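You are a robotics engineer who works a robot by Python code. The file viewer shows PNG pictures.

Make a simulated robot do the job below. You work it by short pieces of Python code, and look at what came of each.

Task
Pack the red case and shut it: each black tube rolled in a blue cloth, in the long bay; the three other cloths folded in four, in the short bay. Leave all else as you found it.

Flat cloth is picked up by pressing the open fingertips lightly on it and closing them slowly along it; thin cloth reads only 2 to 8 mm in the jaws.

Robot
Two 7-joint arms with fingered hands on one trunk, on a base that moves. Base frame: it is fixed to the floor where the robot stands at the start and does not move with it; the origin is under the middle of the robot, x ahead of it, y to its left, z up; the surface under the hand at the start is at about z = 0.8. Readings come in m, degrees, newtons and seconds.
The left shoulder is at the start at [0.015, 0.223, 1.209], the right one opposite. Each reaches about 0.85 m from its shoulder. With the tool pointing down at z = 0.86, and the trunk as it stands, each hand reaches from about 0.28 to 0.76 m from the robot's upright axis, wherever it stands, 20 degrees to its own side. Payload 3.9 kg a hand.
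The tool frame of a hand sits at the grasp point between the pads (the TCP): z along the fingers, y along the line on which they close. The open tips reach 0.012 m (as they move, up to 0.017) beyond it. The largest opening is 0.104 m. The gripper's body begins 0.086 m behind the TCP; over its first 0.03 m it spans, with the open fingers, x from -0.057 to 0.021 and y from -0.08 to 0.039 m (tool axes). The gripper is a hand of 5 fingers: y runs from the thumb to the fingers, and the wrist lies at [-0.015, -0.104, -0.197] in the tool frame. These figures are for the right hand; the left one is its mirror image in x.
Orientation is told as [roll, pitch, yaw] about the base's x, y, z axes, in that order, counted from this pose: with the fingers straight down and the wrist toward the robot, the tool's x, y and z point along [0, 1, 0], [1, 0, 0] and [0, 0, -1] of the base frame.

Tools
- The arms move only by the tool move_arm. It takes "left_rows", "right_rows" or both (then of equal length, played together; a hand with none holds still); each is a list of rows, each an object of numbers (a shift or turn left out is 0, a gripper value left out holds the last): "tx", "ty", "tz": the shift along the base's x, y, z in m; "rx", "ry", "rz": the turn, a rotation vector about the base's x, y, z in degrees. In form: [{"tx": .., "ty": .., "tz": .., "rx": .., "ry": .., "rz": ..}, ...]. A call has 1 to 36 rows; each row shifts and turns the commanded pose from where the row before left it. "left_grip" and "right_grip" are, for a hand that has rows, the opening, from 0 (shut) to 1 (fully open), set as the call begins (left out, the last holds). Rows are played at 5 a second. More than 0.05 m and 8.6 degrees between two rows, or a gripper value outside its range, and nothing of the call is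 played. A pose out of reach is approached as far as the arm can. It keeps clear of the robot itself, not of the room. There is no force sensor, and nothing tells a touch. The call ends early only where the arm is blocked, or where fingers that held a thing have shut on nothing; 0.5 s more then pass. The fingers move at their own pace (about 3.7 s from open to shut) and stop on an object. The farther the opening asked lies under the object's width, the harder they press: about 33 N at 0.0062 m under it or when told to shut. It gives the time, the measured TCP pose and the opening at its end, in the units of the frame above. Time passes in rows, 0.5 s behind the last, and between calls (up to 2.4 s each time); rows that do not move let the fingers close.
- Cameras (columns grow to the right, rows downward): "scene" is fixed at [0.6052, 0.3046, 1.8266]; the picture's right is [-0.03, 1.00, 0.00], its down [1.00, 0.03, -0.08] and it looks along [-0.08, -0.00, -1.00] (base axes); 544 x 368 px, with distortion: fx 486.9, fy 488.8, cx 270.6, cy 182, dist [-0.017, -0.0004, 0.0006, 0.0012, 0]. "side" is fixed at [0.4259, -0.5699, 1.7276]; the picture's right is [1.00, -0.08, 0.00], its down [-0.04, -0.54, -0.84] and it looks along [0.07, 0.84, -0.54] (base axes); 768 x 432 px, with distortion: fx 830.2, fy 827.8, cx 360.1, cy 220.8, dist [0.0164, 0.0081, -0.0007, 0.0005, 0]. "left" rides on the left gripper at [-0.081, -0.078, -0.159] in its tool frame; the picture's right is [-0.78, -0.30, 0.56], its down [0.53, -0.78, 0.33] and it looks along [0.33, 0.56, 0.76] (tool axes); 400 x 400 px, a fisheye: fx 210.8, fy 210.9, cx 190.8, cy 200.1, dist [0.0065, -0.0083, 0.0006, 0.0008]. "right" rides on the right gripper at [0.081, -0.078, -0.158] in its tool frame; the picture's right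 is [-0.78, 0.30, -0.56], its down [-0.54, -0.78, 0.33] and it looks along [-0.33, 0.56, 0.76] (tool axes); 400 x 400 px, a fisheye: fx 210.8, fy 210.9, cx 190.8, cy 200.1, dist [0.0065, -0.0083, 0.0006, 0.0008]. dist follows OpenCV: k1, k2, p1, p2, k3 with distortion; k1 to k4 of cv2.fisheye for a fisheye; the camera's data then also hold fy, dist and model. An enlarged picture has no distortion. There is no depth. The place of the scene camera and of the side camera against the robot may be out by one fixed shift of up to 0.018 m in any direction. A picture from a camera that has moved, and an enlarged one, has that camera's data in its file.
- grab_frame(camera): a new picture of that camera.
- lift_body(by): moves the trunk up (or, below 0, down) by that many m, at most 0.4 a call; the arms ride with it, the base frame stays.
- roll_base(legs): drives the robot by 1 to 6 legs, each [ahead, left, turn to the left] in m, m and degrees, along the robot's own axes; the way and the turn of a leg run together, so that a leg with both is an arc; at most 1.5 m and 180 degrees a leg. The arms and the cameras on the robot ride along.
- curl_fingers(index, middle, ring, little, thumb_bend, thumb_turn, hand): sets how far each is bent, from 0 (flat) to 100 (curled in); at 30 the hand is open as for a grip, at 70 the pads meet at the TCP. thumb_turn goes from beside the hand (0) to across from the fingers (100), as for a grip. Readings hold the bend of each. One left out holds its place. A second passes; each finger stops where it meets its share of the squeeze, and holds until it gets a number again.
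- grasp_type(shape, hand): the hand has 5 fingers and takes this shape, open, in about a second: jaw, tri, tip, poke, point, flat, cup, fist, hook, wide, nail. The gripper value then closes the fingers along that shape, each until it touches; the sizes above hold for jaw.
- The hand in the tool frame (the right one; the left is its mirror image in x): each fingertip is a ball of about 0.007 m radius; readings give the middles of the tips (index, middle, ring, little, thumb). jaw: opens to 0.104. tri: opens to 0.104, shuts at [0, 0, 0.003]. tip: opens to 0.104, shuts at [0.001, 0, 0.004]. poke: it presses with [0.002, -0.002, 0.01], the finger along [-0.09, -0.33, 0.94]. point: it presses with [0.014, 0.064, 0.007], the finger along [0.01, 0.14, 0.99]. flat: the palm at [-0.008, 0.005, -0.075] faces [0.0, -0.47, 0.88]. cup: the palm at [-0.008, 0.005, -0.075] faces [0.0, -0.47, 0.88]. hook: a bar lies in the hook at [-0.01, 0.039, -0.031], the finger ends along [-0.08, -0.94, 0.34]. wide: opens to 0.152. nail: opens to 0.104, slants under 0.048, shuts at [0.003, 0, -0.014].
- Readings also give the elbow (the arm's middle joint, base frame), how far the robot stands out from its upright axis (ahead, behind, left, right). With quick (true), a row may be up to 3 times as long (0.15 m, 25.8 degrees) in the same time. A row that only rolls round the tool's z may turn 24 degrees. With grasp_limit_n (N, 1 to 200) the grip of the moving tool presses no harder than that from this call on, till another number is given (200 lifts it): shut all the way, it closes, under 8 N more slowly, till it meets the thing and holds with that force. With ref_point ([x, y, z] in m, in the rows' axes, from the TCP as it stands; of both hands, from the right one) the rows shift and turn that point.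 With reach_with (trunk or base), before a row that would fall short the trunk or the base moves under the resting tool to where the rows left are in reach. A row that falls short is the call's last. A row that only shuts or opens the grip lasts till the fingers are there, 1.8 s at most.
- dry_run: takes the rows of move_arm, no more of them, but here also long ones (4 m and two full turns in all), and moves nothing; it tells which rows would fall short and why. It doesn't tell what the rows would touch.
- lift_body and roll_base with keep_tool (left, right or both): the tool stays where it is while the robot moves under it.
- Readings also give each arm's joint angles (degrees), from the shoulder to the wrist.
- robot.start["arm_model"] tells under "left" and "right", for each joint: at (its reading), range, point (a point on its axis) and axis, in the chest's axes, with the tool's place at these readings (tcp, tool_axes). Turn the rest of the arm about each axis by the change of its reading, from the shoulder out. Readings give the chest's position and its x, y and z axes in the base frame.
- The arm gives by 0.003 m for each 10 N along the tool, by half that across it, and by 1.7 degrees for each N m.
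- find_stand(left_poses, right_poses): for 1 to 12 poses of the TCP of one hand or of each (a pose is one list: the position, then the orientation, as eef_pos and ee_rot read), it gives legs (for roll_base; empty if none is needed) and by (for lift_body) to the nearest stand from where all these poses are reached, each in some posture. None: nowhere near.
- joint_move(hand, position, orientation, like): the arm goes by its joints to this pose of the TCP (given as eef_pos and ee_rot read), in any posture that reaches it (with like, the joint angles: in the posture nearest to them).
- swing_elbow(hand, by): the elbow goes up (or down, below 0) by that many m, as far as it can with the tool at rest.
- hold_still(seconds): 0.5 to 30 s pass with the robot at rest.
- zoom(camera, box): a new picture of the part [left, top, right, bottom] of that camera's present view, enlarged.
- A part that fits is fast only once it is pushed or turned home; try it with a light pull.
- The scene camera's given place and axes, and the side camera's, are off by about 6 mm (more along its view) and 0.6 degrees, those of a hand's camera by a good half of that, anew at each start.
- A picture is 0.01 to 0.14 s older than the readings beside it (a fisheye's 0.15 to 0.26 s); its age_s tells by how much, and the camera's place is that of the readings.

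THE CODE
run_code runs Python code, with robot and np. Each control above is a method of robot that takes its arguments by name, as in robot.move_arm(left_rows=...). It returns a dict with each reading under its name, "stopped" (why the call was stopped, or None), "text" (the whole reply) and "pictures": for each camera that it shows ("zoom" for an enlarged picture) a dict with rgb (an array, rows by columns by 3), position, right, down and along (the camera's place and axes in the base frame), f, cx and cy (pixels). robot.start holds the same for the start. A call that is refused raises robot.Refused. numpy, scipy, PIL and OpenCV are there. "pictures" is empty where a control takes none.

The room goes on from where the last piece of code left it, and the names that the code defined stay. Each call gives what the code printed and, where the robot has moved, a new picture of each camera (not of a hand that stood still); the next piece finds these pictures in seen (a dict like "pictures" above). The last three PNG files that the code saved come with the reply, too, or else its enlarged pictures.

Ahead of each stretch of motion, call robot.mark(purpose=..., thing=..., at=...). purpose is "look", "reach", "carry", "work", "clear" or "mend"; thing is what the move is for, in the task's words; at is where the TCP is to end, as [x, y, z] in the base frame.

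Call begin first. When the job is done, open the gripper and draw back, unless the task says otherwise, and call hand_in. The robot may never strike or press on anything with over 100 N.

Request:
begin()

```text
The code runs in /workdir/runs/start0.
time: 0.0
left_eef_pos: [0.3721, 0.4305, 1.1646]
left_ee_rot: [-0.1, 0.0, 0.0]
left_finger_gap: 0.1037
left_shape: jaw
left_bend: [30.0, 30.0, 30.0, 30.0, 30.0, 97.0]
left_fingertips: [[-0.0063, 0.0583, 0.0022], [0.011, 0.059, 0.0043], [0.0277, 0.0598, 0.0003], [0.0428, 0.0566, -0.0178], [0.0005, -0.0591, 0.0019]]
left_joint angles: [24.3, 83.0, 13.3, 116.0, 83.6, -92.5, 24.2]
left_elbow: [0.047, 0.549, 1.184]
right_eef_pos: [0.4339, 0.0464, 1.1496]
right_ee_rot: [0.0, 0.1, 0.0]
right_finger_gap: 0.1037
right_shape: jaw
right_bend: [30.0, 30.0, 30.0, 30.0, 30.0, 97.0]
right_fingertips: [[0.0063, 0.0582, 0.0029], [-0.0112, 0.0583, 0.0038], [-0.0279, 0.0588, 0.0001], [-0.0432, 0.0574, -0.0191], [0.0005, -0.0586, 0.0014]]
right_joint angles: [114.4, 12.4, -89.4, 102.6, -103.5, 90.5, -89.9]
right_elbow: [0.313, -0.274, 1.338]
trunk travel left (down, up): [-0.323, 0.068]
robot x, y, heading: [-0.0018, 0.0039, -0.0]
stands out: [0.51, 0.35, 0.62, 0.32]
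chest position: [-0.0241, 0.0026, 1.209]
chest axes: [[0.9998, 0.0, -0.0187], [0.0, 1.0, -0.0022], [0.0187, 0.0022, 0.9998]]
at 0 s; pictures: scene, right, left, side
```

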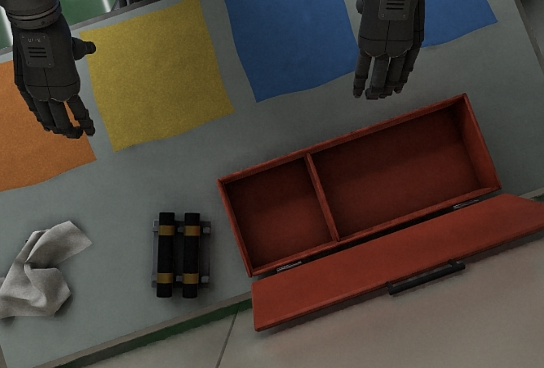

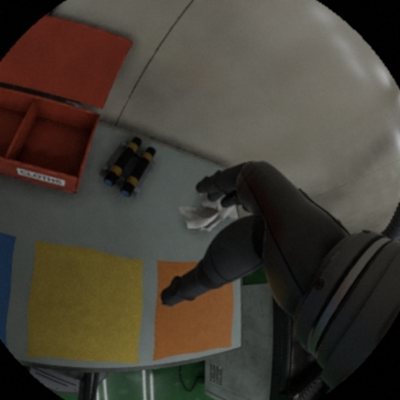

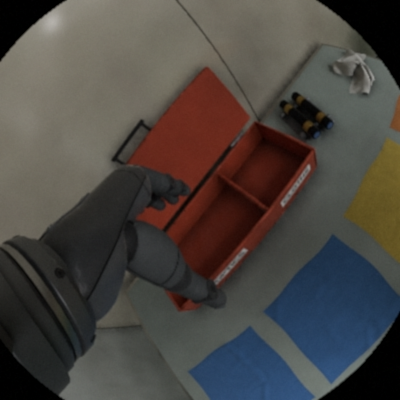

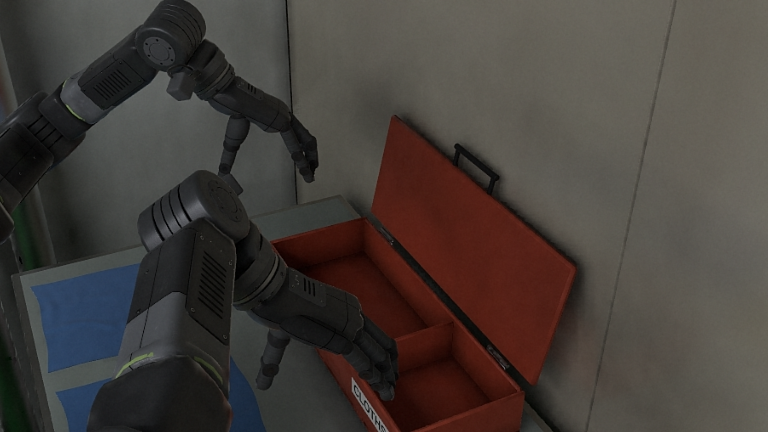

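```python
import cv2, json
from PIL import Image
print(robot.start.keys())
for k,v in robot.start['pictures'].items():
    print(k,{a:(b if a!='rgb' else b.shape) for a,b in v.items()})
print(robot.start['arm_model'])
def save(rgb,name,s=1):
    im=Image.fromarray(np.asarray(rgb).astype('uint8'))
    if s!=1: im=im.resize((int(im.width*s),int(im.height*s)),Image.LANCZOS)
    im.save(name)
P=robot.start['pictures']
save(P['scene']['rgb'],'s.png',2.5)
save(P['right']['rgb'],'r.png',3)
save(P['left']['rgb'],'l.png',3)
```

```text
dict_keys(['stopped', 'text', 'time', 'left_eef_pos', 'left_ee_rot', 'left_finger_gap', 'left_shape', 'left_bend', 'left_fingertips', 'left_joint angles', 'left_elbow', 'right_eef_pos', 'right_ee_rot', 'right_finger_gap', 'right_shape', 'right_bend', 'right_fingertips', 'right_joint angles', 'right_elbow', 'trunk travel left (down, up)', 'robot x, y, heading', 'stands out', 'chest position', 'chest axes', 'pictures', 'arm_model'])
scene {'position': array([0.6052, 0.3046, 1.8266]), 'right': array([-0.0305,  0.9995,  0.    ]), 'down': array([ 0.9964,  0.0304, -0.0792]), 'along': array([-0.0792, -0.0024, -0.9969]), 'f': 486.9, 'cx': 270.6, 'cy': 182.0, 'fy': 488.8, 'dist': array([-0.017 , -0.0004,  0.0006,  0.0012,  0.    ]), 'model': 'radial', 'age_s': 0.056, 'rgb': (368, 544, 3)}
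right {'position': array([0.3552, 0.1273, 1.308 ]), 'right': array([ 0.2969, -0.7764,  0.5559]), 'down': array([-0.7772, -0.5347, -0.3316]), 'along': array([ 0.5548, -0.3336, -0.7622]), 'f': 210.8, 'cx': 190.8, 'cy': 200.1, 'fy': 210.9, 'dist': array([ 0.0065, -0.0083,  0.0006,  0.0008]), 'model': 'fisheye', 'age_s': 0.184, 'rgb': (400, 400, 3)}
left {'position': array([0.2935, 0.3498, 1.3227]), 'right': array([-0.2962, -0.7766, -0.5561]), 'down': array([-0.7776,  0.5342, -0.3318]), 'along': array([ 0.5546,  0.3342, -0.762 ]), 'f': 210.8, 'cx': 190.8, 'cy': 200.1, 'fy': 210.9, 'dist': array([ 0.0065, -0.0083,  0.0006,  0.0008]), 'model': 'fisheye', 'age_s': 0.208, 'rgb': (400, 400, 3)}
side {'position': array([ 0.4259, -0.5699,  1.7276]), 'right': array([ 0.9966, -0.0826,  0.    ]), 'down': array([-0.045 , -0.5423, -0.839 ]), 'along': array([ 0.0693,  0.8361, -0.5442]), 'f': 830.2, 'cx': 360.1, 'cy': 220.8, 'fy': 827.8, 'dist': array([ 0.0164,  0.0081, -0.0007,  0.0005,  0.    ]), 'model': 'radial', 'age_s': 0.035, 'rgb': (432, 768, 3)}
{'left': {'at': [24.27, 83.02, 13.33, 116.0, 83.64, -92.52, 24.23], 'range': [[-66.0, 170.0], [-23.0, 147.0], [-147.0, 147.0], [2.0, 144.0], [-164.0, 164.0], [-115.0, 115.0], [-172.0, 172.0]], 'point': [[0.0394, 0.1509, 0.0009], [0.0394, 0.2204, 0.0011], [0.0443, 0.318, -0.0096], [0.0716, 0.5462, -0.0223], [0.1463, 0.5245, 0.0387], [0.2882, 0.4399, 0.161], [0.3221, 0.4401, 0.1177]], 'axis': [[0.0, -1.0, -0.0022], [0.9114, -0.0008, 0.4116], [-0.05, -0.9928, 0.1086], [0.6077, -0.1165, -0.7856], [-0.6905, 0.4113, -0.5951], [-0.3227, -0.9114, -0.2554], [-0.6165, -0.0024, 0.7874]], 'slides': [False, False, False, False, False, False, False], 'tcp': [0.3963, 0.4255, -0.0343], 'tool_axes': [[-0.0005, 1.0, 0.0026], [0.9998, 0.0005, 0.0185], [0.0185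, 0.0026, -0.9998]]}, 'right': {'at': [114.41, 12.4, -89.45, 102.61, -103.48, 90.5, -89.88], 'range': [[-66.0, 170.0], [-23.0, 147.0], [-147.0, 147.0], [2.0, 144.0], [-164.0, 164.0], [-115.0, 115.0], [-172.0, 172.0]], 'point': [[0.0394, -0.1561, 0.0003], [0.0394, -0.2257, 0.0001], [0.1268, -0.2468, 0.0398], [0.3345, -0.2767, 0.1344], [0.352, -0.1799, 0.1436], [0.3505, 0.0257, 0.1455], [0.3844, 0.0258, 0.1021]], 'axis': [[0.0, -1.0, -0.0022], [0.4138, 0.002, -0.9104], [0.8891, -0.2156, 0.4037], [-0.4157, -0.0114, 0.9094], [-0.0073, 0.9999, 0.0092], [-0.7876, -0.0001, -0.6162], [0.6162, 0.0029, -0.7876]], 'slides': [False, False, False, False, False, False, False], 'tcp': [0.4585, 0.0414, -0.0498], 'tool_axes': [[-0.0002, 1.0, 0.0036], [0.9998, 0.0001, 0.0182], [0.0182, 0.0036, -0.9998]]}}
at 0 s; pictures: s.png, r.png, l.png
```

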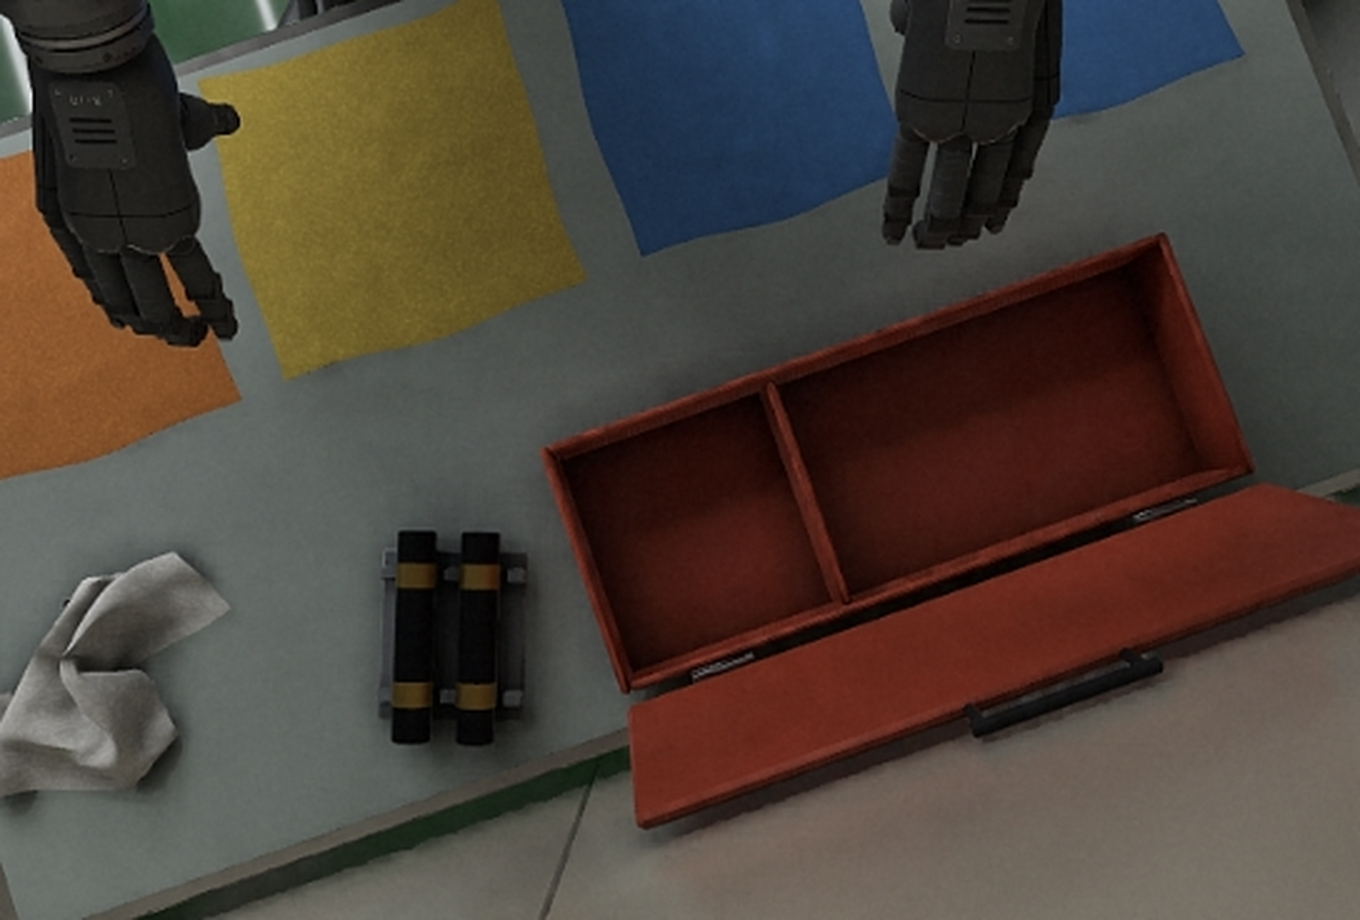

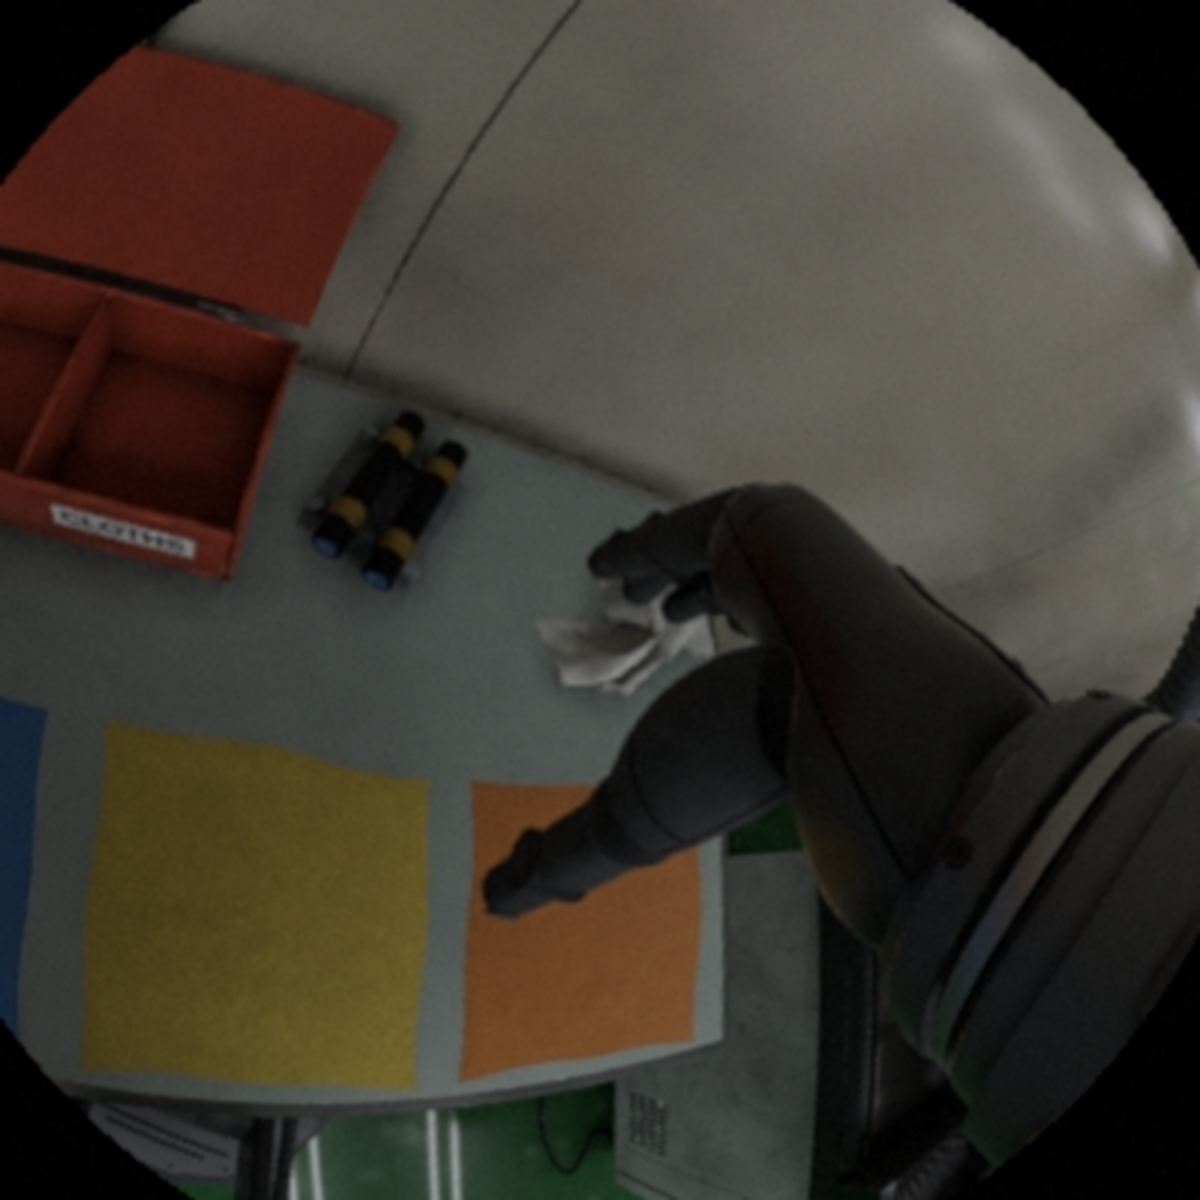

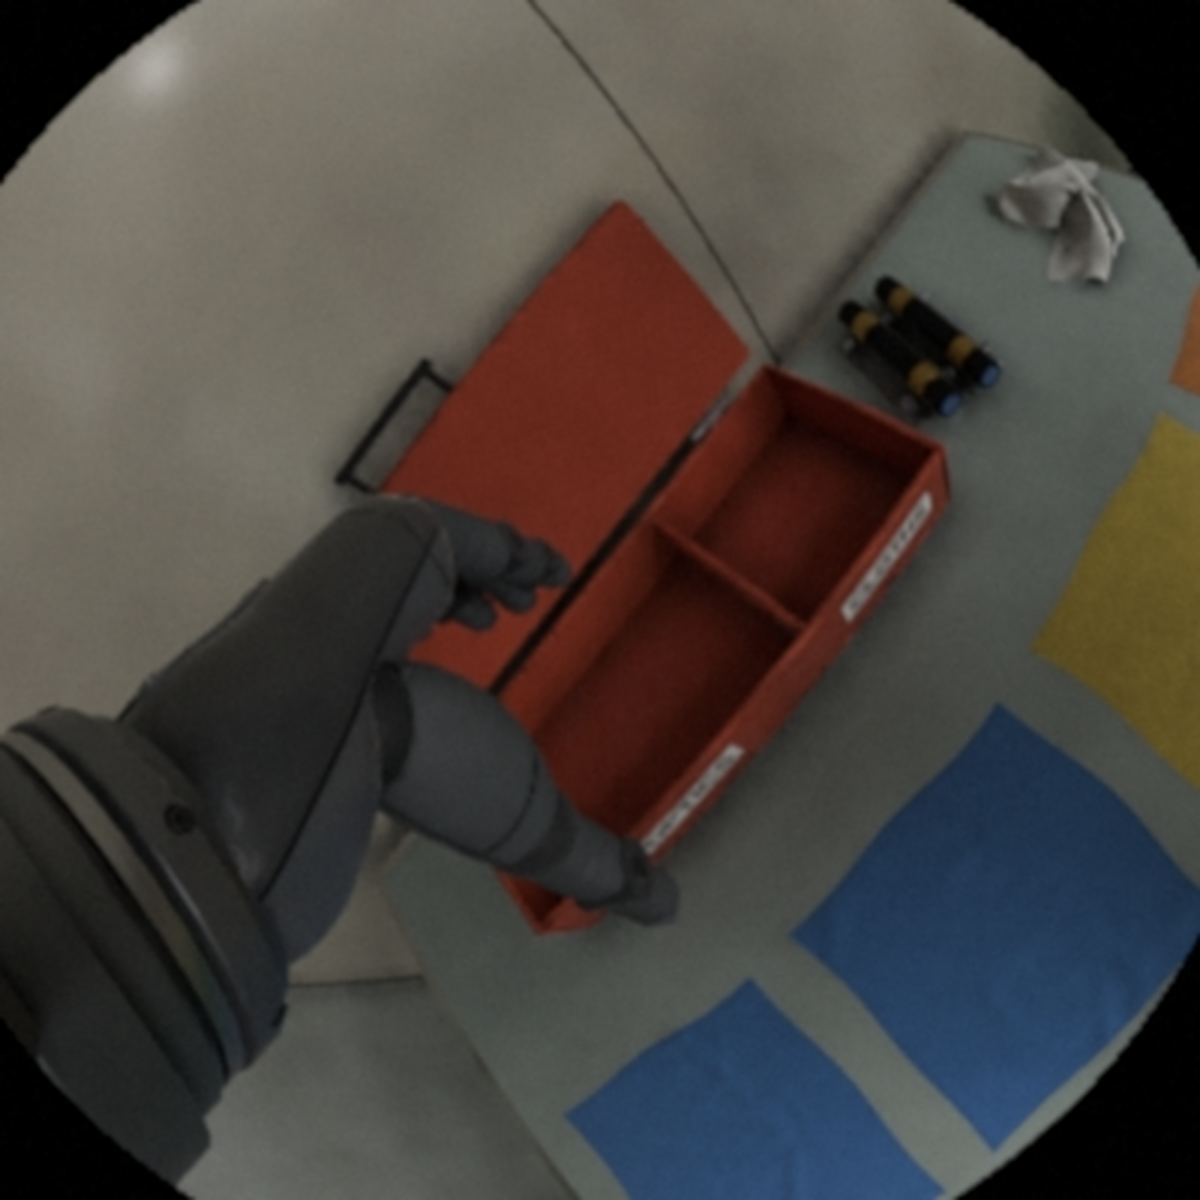

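```python
from scipy.spatial.transform import Rotation as Rot
from PIL import ImageDraw
def proj(c,pts):
    pts=np.atleast_2d(np.asarray(pts,float))
    d=pts-np.array(c['position'])
    R=np.array([c['right'],c['down'],c['along']])
    q=d@R.T
    fx=c['f'];fy=c.get('fy',fx) or fx
    dist=c.get('dist',None); model=c.get('model',None)
    if model=='fisheye':
        r=np.hypot(q[:,0],q[:,1])+1e-12; th=np.arctan2(r,q[:,2]); k=dist
        td=th*(1+k[0]*th**2+k[1]*th**4+k[2]*th**6+k[3]*th**8)
        u=fx*td*q[:,0]/r+c['cx']; v=fy*td*q[:,1]/r+c['cy']
    else:
        z=np.where(q[:,2]>1e-4,q[:,2],1e-4)
        x=q[:,0]/z;y=q[:,1]/z
        if dist is not None and len(dist)==5:
            k1,k2,p1,p2,k3=dist;r2=x*x+y*y
            f=1+k1*r2+k2*r2**2+k3*r2**3
            x,y=x*f+2*p1*x*y+p2*(r2+2*x*x), y*f+p1*(r2+2*y*y)+2*p2*x*y
        u=fx*x+c['cx'];v=fy*y+c['cy']
    return np.stack([u,v],1)
def ray(c,uv):
    uv=np.atleast_2d(np.asarray(uv,float))
    fx=c['f'];fy=c.get('fy',fx) or fx
    dist=c.get('dist',None); model=c.get('model',None)
    x=(uv[:,0]-c['cx'])/fx;y=(uv[:,1]-c['cy'])/fy
    if model=='fisheye':
        td=np.hypot(x,y)+1e-12;th=td.copy();k=dist
        for i in range(15):
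            th=td/(1+k[0]*th**2+k[1]*th**4+k[2]*th**6+k[3]*th**8)
        q=np.stack([np.sin(th)*x/td,np.sin(th)*y/td,np.cos(th)],1)
    else:
        if dist is not None and len(dist)==5:
            K=np.array([[fx,0,c['cx']],[0,fy,c['cy']],[0,0,1]])
            xy=cv2.undistortPoints(uv.reshape(-1,1,2),K,np.array(dist)).reshape(-1,2);x,y=xy[:,0],xy[:,1]
        q=np.stack([x,y,np.ones_like(x)],1)
    R=np.array([c['right'],c['down'],c['along']])
    d=q@R
    return d/np.linalg.norm(d,axis=1,keepdims=True)
def onz(c,uv,z):
    d=ray(c,uv);p=np.array(c['position'])
    return p+d*((z-p[2])/d[:,2])[:,None]
def tri(*obs):
    A=np.zeros((3,3));b=np.zeros(3);L=[]
    for c,uv in obs:
        d=ray(c,uv)[0];p=np.array(c['position']);M=np.eye(3)-np.outer(d,d);A+=M;b+=M@p;L.append((M,p))
    X=np.linalg.solve(A,b)
    return X,[round(float(np.linalg.norm(M@(X-p))),4) for M,p in L]
def ortho(c,z,xr=(0.0,1.0),yr=(-0.5,0.9),res=0.001,grid=0.1,gain=1.5):
    xs=np.arange(xr[1],xr[0],-res);ys=np.arange(yr[1],yr[0],-res)
    X,Y=np.meshgrid(xs,ys,indexing='ij')
    uv=proj(c,np.stack([X.ravel(),Y.ravel(),np.full(X.size,z)],1)).astype('float32')
    im=cv2.remap(np.asarray(c['rgb']).astype('uint8'),uv[:,0].reshape(X.shape),uv[:,1].reshape(X.shape),cv2.INTER_CUBIC)
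    im=Image.fromarray(np.clip(im.astype(float)*gain,0,255).astype('uint8'));d=ImageDraw.Draw(im)
    if grid:
        for x in np.arange(np.ceil(xr[0]/grid)*grid,xr[1],grid):
            r=(xr[1]-x)/res;d.line([(0,r),(im.width,r)],fill=(255,255,255),width=1);d.text((2,r+1),'%.2f'%x,fill=(255,255,0))
        for y in np.arange(np.ceil(yr[0]/grid)*grid,yr[1],grid):
            r=(yr[1]-y)/res;d.line([(r,0),(r,im.height)],fill=(255,255,255),width=1);d.text((r+2,2),'%.2f'%y,fill=(255,255,0))
    return im
P0=robot.start['pictures']
# table corners of cloths
print('yellow far-left',tri((P0['scene'],np.array([586,279])/2.5-0.3),(P0['right'],np.array([109,721])/3-.33),(P0['left'],np.array([1031,649])/3-.33)))
print('yellow far-right',tri((P0['scene'],np.array([285,379])/2.5-0.3),(P0['right'],np.array([430,781])/3-.33),(P0['left'],np.array([1163,415])/3-.33)))
print('blue1 far-right',tri((P0['scene'],np.array([642,256])/2.5-0.3),(P0['right'],np.array([47,710])/3-.33),(P0['left'],np.array([999,703])/3-.33)))
print('blue2 far-left',tri((P0['scene'],np.array([1245,55])/2.5-0.3),(P0['left'],np.array([566,1113])/3-.33)))
print('orange far-left',tri((P0['scene'],np.array([242,399])/2.5-0.3),(P0['right'],np.array([473,783])/3-.33),(P0['left'],np.array([1171,383])/3-.33)))
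print('yellow far-left',tri((P0['right'],np.array([109,721])/3-.33),(P0['left'],np.array([1031,649])/3-.33)))
print('yellow far-right',tri((P0['right'],np.array([430,781])/3-.33),(P0['left'],np.array([1163,415])/3-.33)))
print('blue1 far-right',tri((P0['right'],np.array([47,710])/3-.33),(P0['left'],np.array([999,703])/3-.33)))
for k in ['scene','right','left']:
    ortho(P0[k],0.8).save('o_%s.png'%k)
```

```text
yellow far-left (array([0.3838023 , 0.22292629, 0.81062917]), [0.0069, 0.0087, 0.0061])
yellow far-right (array([ 0.47491802, -0.02695686,  0.80757855]), [0.007, 0.0079, 0.0067])
blue1 far-right (array([0.36269514, 0.2692398 , 0.81163397]), [0.0066, 0.0086, 0.0055])
blue2 far-left (array([0.16901586, 0.7779591 , 0.80869098]), [0.0066, 0.0066])
orange far-left (array([ 0.4925588 , -0.06288318,  0.80783557]), [0.0064, 0.0066, 0.006])
yellow far-left (array([0.38996122, 0.22366313, 0.78502044]), [0.0039, 0.0039])
yellow far-right (array([ 0.48450921, -0.03656364,  0.78294219]), [0.0048, 0.0048])
blue1 far-right (array([0.36757646, 0.27176355, 0.78807534]), [0.0041, 0.0041])
at 0 s; pictures: o_scene.png, o_right.png, o_left.png
```

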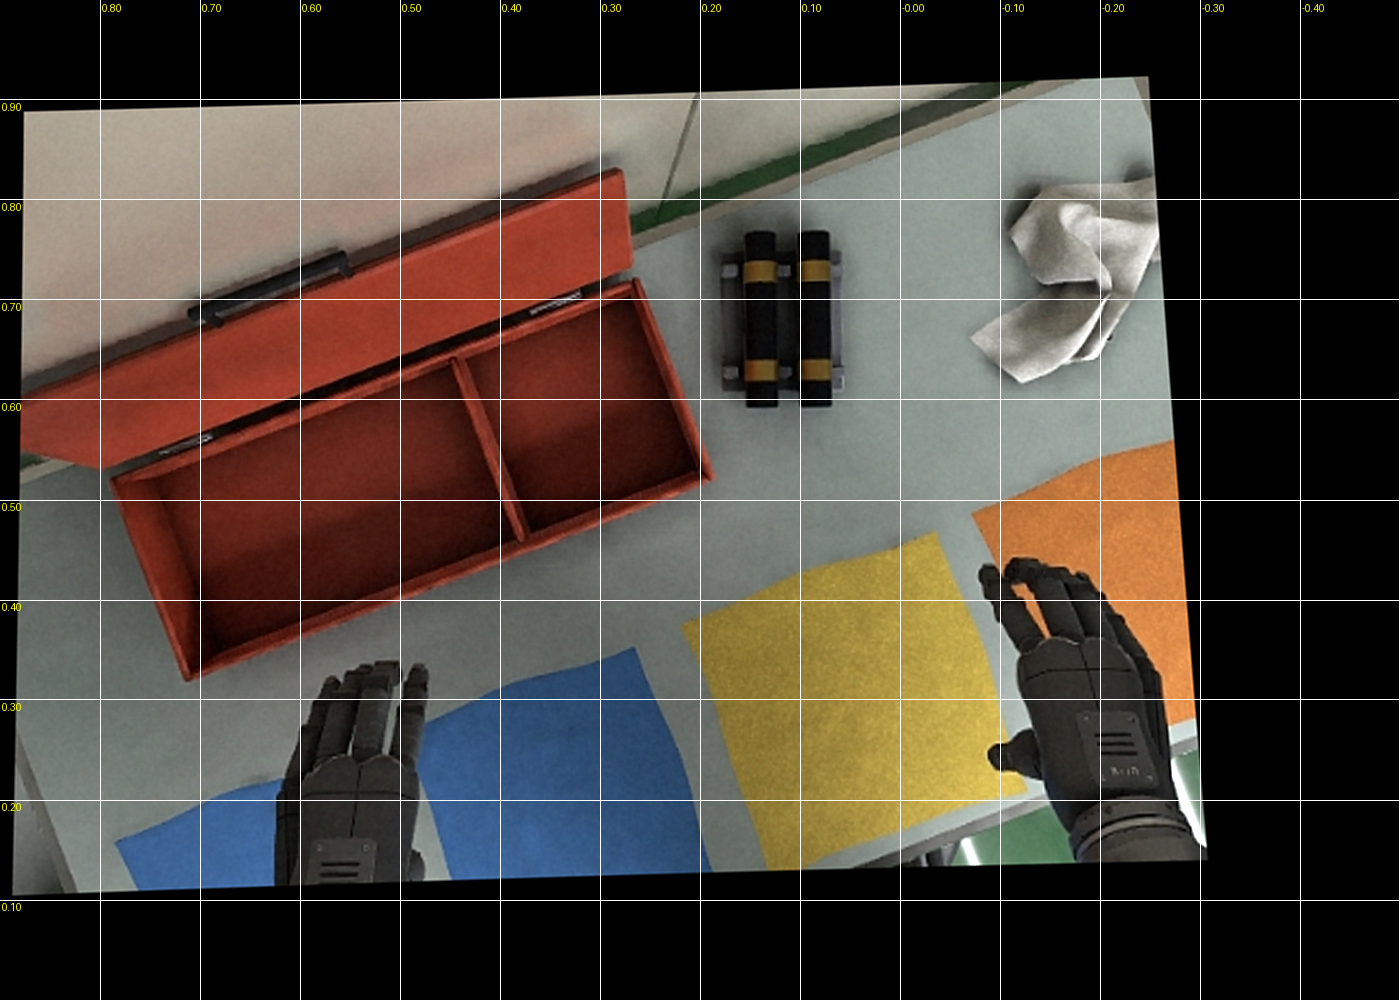

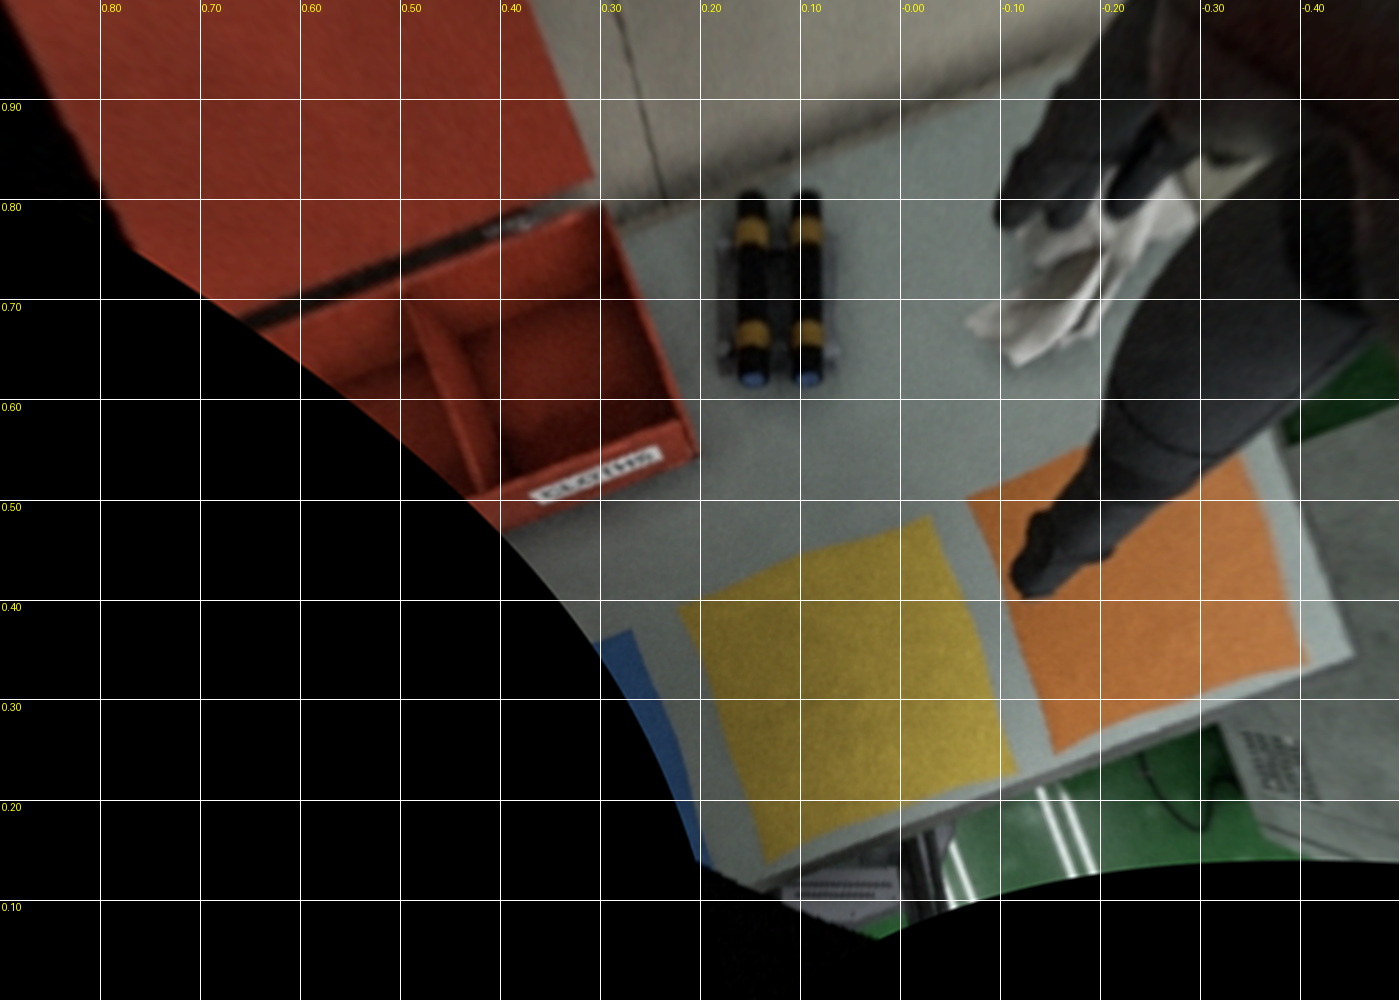

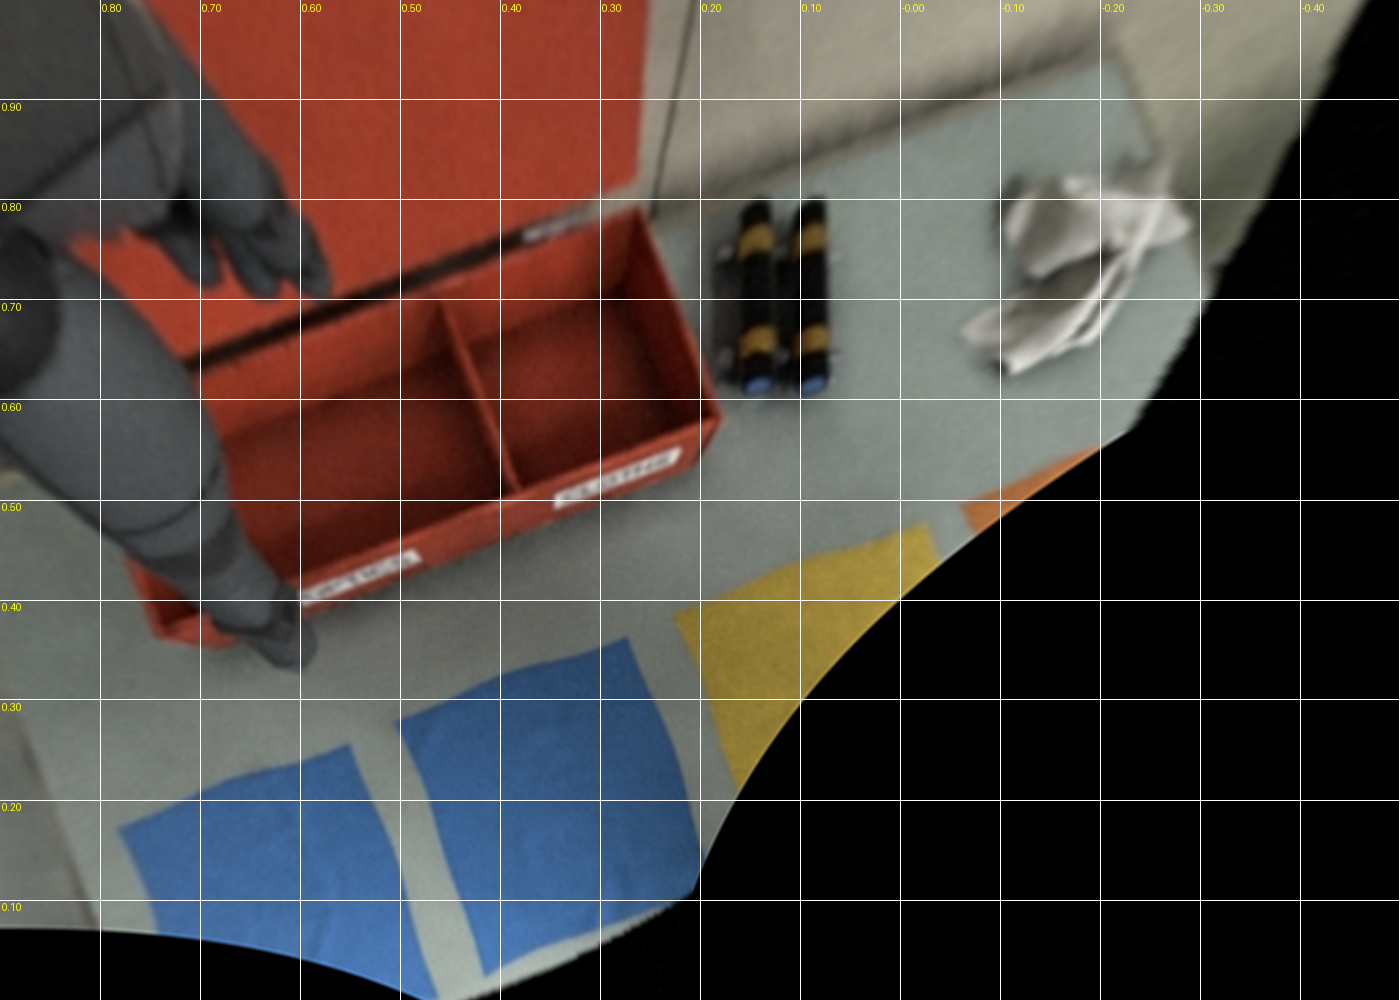

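```python
def zm(cam,box,name=None,gain=1.6):
    r=robot.zoom(camera=cam,box=list(box));c=r['pictures']['zoom']
    if name: save(np.clip(c['rgb'].astype(float)*gain,0,255),name)
    return c
c=zm('scene',[0,205,120,325],'z1.png');print({a:(b if a!='rgb' else b.shape) for a,b in c.items()})
c=zm('scene',[130,200,240,310],'z2.png')
c=zm('side',[330,100,600,430],'z3.png')
```

```text
{'position': array([0.6052, 0.3046, 1.8266]), 'right': array([-0.0305,  0.9995,  0.    ]), 'down': array([ 0.9964,  0.0304, -0.0792]), 'along': array([-0.0792, -0.0024, -0.9969]), 'f': 1500.2, 'cx': 856.1, 'cy': -70.9, 'age_s': 0.056, 'rgb': (371, 544, 3)}
at 0 s; pictures: z1.png, z2.png, z3.png
```

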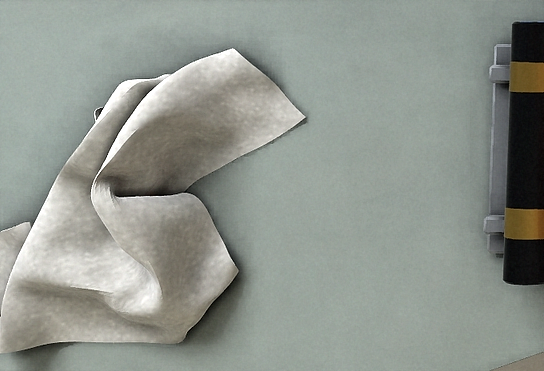

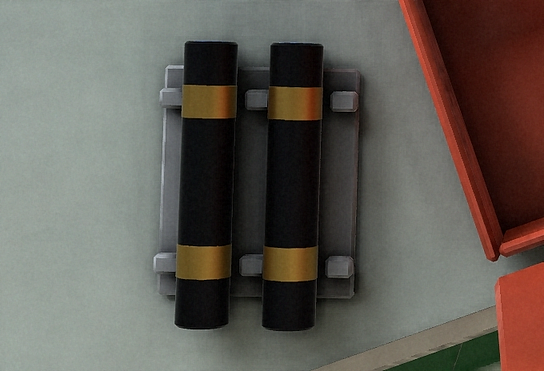

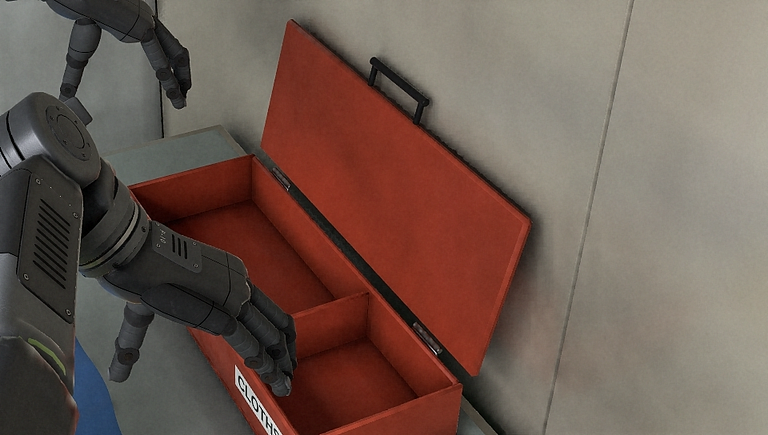

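```python
c=zm('left',[60,260,260,400],'z1.png',2);print({a:(b if a!='rgb' else b.shape) for a,b in c.items()})
c=zm('right',[140,240,340,400],'z2.png',2)
c=zm('side',[0,150,380,432],'z3.png',2)
```

```text
{'position': array([0.2935, 0.3498, 1.3227]), 'right': array([-0.2962, -0.7766, -0.5561]), 'down': array([-0.7776,  0.5342, -0.3318]), 'along': array([ 0.5546,  0.3342, -0.762 ]), 'f': 150.5, 'cx': 322.4, 'cy': 77.1, 'age_s': 0.208, 'rgb': (400, 400, 3)}
at 0 s; pictures: z1.png, z2.png, z3.png
```

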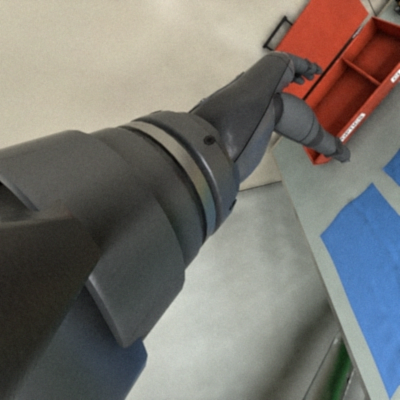

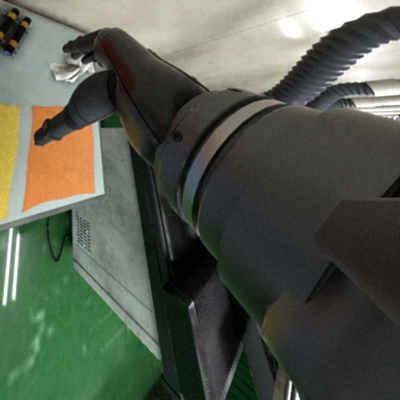

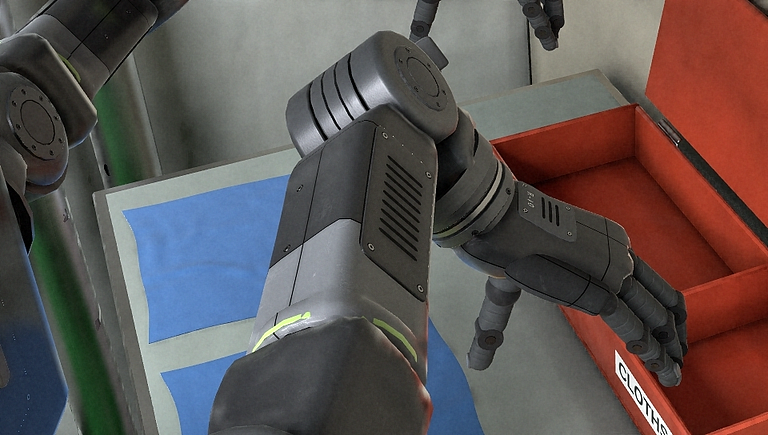

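```python
TH=np.radians(20.4)
def T(p):
    p=np.asarray(p,float);q=p.copy();q[...,0]=p[...,0]*np.cos(TH)+p[...,1]*np.sin(TH);q[...,1]=-p[...,0]*np.sin(TH)+p[...,1]*np.cos(TH);return q
def B(p):
    p=np.asarray(p,float);q=p.copy();q[...,0]=p[...,0]*np.cos(TH)-p[...,1]*np.sin(TH);q[...,1]=p[...,0]*np.sin(TH)+p[...,1]*np.cos(TH);return q
np.set_printoptions(precision=4,suppress=True,linewidth=150)
def bearing(c,uv):
    d=ray(c,uv)[0];return np.array(c['position'])[:2],d[:2]/np.linalg.norm(d[:2])
p1,d1=bearing(P0['side'],[293,100]);p2,d2=bearing(P0['left'],[120,327])
t=np.linalg.solve(np.array([d1,-d2]).T,p2-p1);print('wall corner',T(p1+d1*t[0]))
zr=zm('right',[140,240,340,400]);zl=zm('left',[60,260,260,400])
for uv in [(74,210),(74,263),(160,360),(102,128),(130,128)]: print('machine floor',uv,T(onz(zr,uv,0.0)),T(onz(zr,uv,0.1)))
for uv in [(335,337),(305,400)]: print('left wall floor',T(onz(zl,uv,0)))
c=zm('side',[0,150,380,432])
for uv in [(100,120),(135,180),(140,115),(160,175)]: print('side floor',T(onz(c,uv,0)))
def hires(cam,z,ur,vr,res=0.0005,n=(2,2),corr=None,grid=0.05,gain=1.6):
    # table-frame ortho map out of enlarged tiles; u up, v to the left
    us=np.arange(ur[1],ur[0],-res);vs=np.arange(vr[1],vr[0],-res)
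    U,V=np.meshgrid(us,vs,indexing='ij');W=B(np.stack([U,V,np.full(U.shape,z)],-1))
    full=robot.grab_frame(camera=cam)['pictures'][cam];H,Wd=full['rgb'].shape[:2]
    fx=(lambda c:c) if corr is None else (lambda c:corr(cam,c))
    out=np.zeros(U.shape+(3,),'uint8')
    ri=np.linspace(0,len(us),n[0]+1).astype(int);ci=np.linspace(0,len(vs),n[1]+1).astype(int)
    for i in range(n[0]):
        for j in range(n[1]):
            w=W[ri[i]:ri[i+1],ci[j]:ci[j+1]];sh=w.shape[:2];w=w.reshape(-1,3)
            uv=proj(fx(full),w)
            l,t=np.clip(uv.min(0)-2,0,[Wd,H]);r,b=np.clip(uv.max(0)+2,0,[Wd,H])
            if r-l<4 or b-t<4: continue
            try: c=zm(cam,[int(l),int(t),int(np.ceil(r)),int(np.ceil(b))])
            except Exception as e: print(e); c=full
            if c is not full and c['f']<full['f']: c=full
            q=proj(fx(c),w).astype('float32')
            out[ri[i]:ri[i+1],ci[j]:ci[j+1]]=cv2.remap(np.asarray(c['rgb']).astype('uint8'),q[:,0].reshape(sh),q[:,1].reshape(sh),cv2.INTER_CUBIC)
    im=Image.fromarray(np.clip(out.astype(float)*gain,0,255).astype('uint8'))
    return gridded(im,ur,vr,res,grid)
def gridded(im,ur,vr,res,grid):
    if not grid: return im
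    d=ImageDraw.Draw(im,'RGBA')
    for x in np.arange(np.ceil(ur[0]/grid)*grid,ur[1],grid):
        r=(ur[1]-x)/res;d.line([(0,r),(im.width,r)],fill=(255,255,255,70),width=1);d.text((2,r+1),'%.2f'%x,fill=(255,255,0))
    for y in np.arange(np.ceil(vr[0]/grid)*grid,vr[1],grid):
        r=(vr[1]-y)/res;d.line([(r,0),(r,im.height)],fill=(255,255,255,70),width=1);d.text((r+2,2),'%.2f'%y,fill=(255,255,0))
    return im
for k in ['scene','right','left']:
    hires(k,0.8,(0.1,0.9),(-0.6,0.8),res=0.001,n=(3,5),grid=0.1).save('o_%s.png'%k)
```

```text
wall corner [0.8929 1.2082]
machine floor (74, 210) [[-0.221  -1.0384  0.    ]] [[-0.1752 -0.9594  0.1   ]]
machine floor (74, 263) [[-0.514  -1.0262  0.    ]] [[-0.4459 -0.9481  0.1   ]]
machine floor (160, 360) [[-1.2973 -1.8674  0.    ]] [[-1.1693 -1.725   0.1   ]]
machine floor (102, 128) [[ 0.3849 -1.454   0.    ]] [[ 0.3843 -1.3432  0.1   ]]
machine floor (130, 128) [[ 0.3887 -1.9606  0.    ]] [[ 0.3879 -1.8111  0.1   ]]
left wall floor [[0.0651 1.5663 0.    ]]
left wall floor [[-0.0388  1.9596  0.    ]]
side floor [[0.1382 2.2354 0.    ]]
side floor [[0.1832 1.939  0.    ]]
side floor [[0.2301 2.217  0.    ]]
side floor [[0.2378 1.9349 0.    ]]
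at 0 s; pictures: o_scene.png, o_right.png, o_left.png
```

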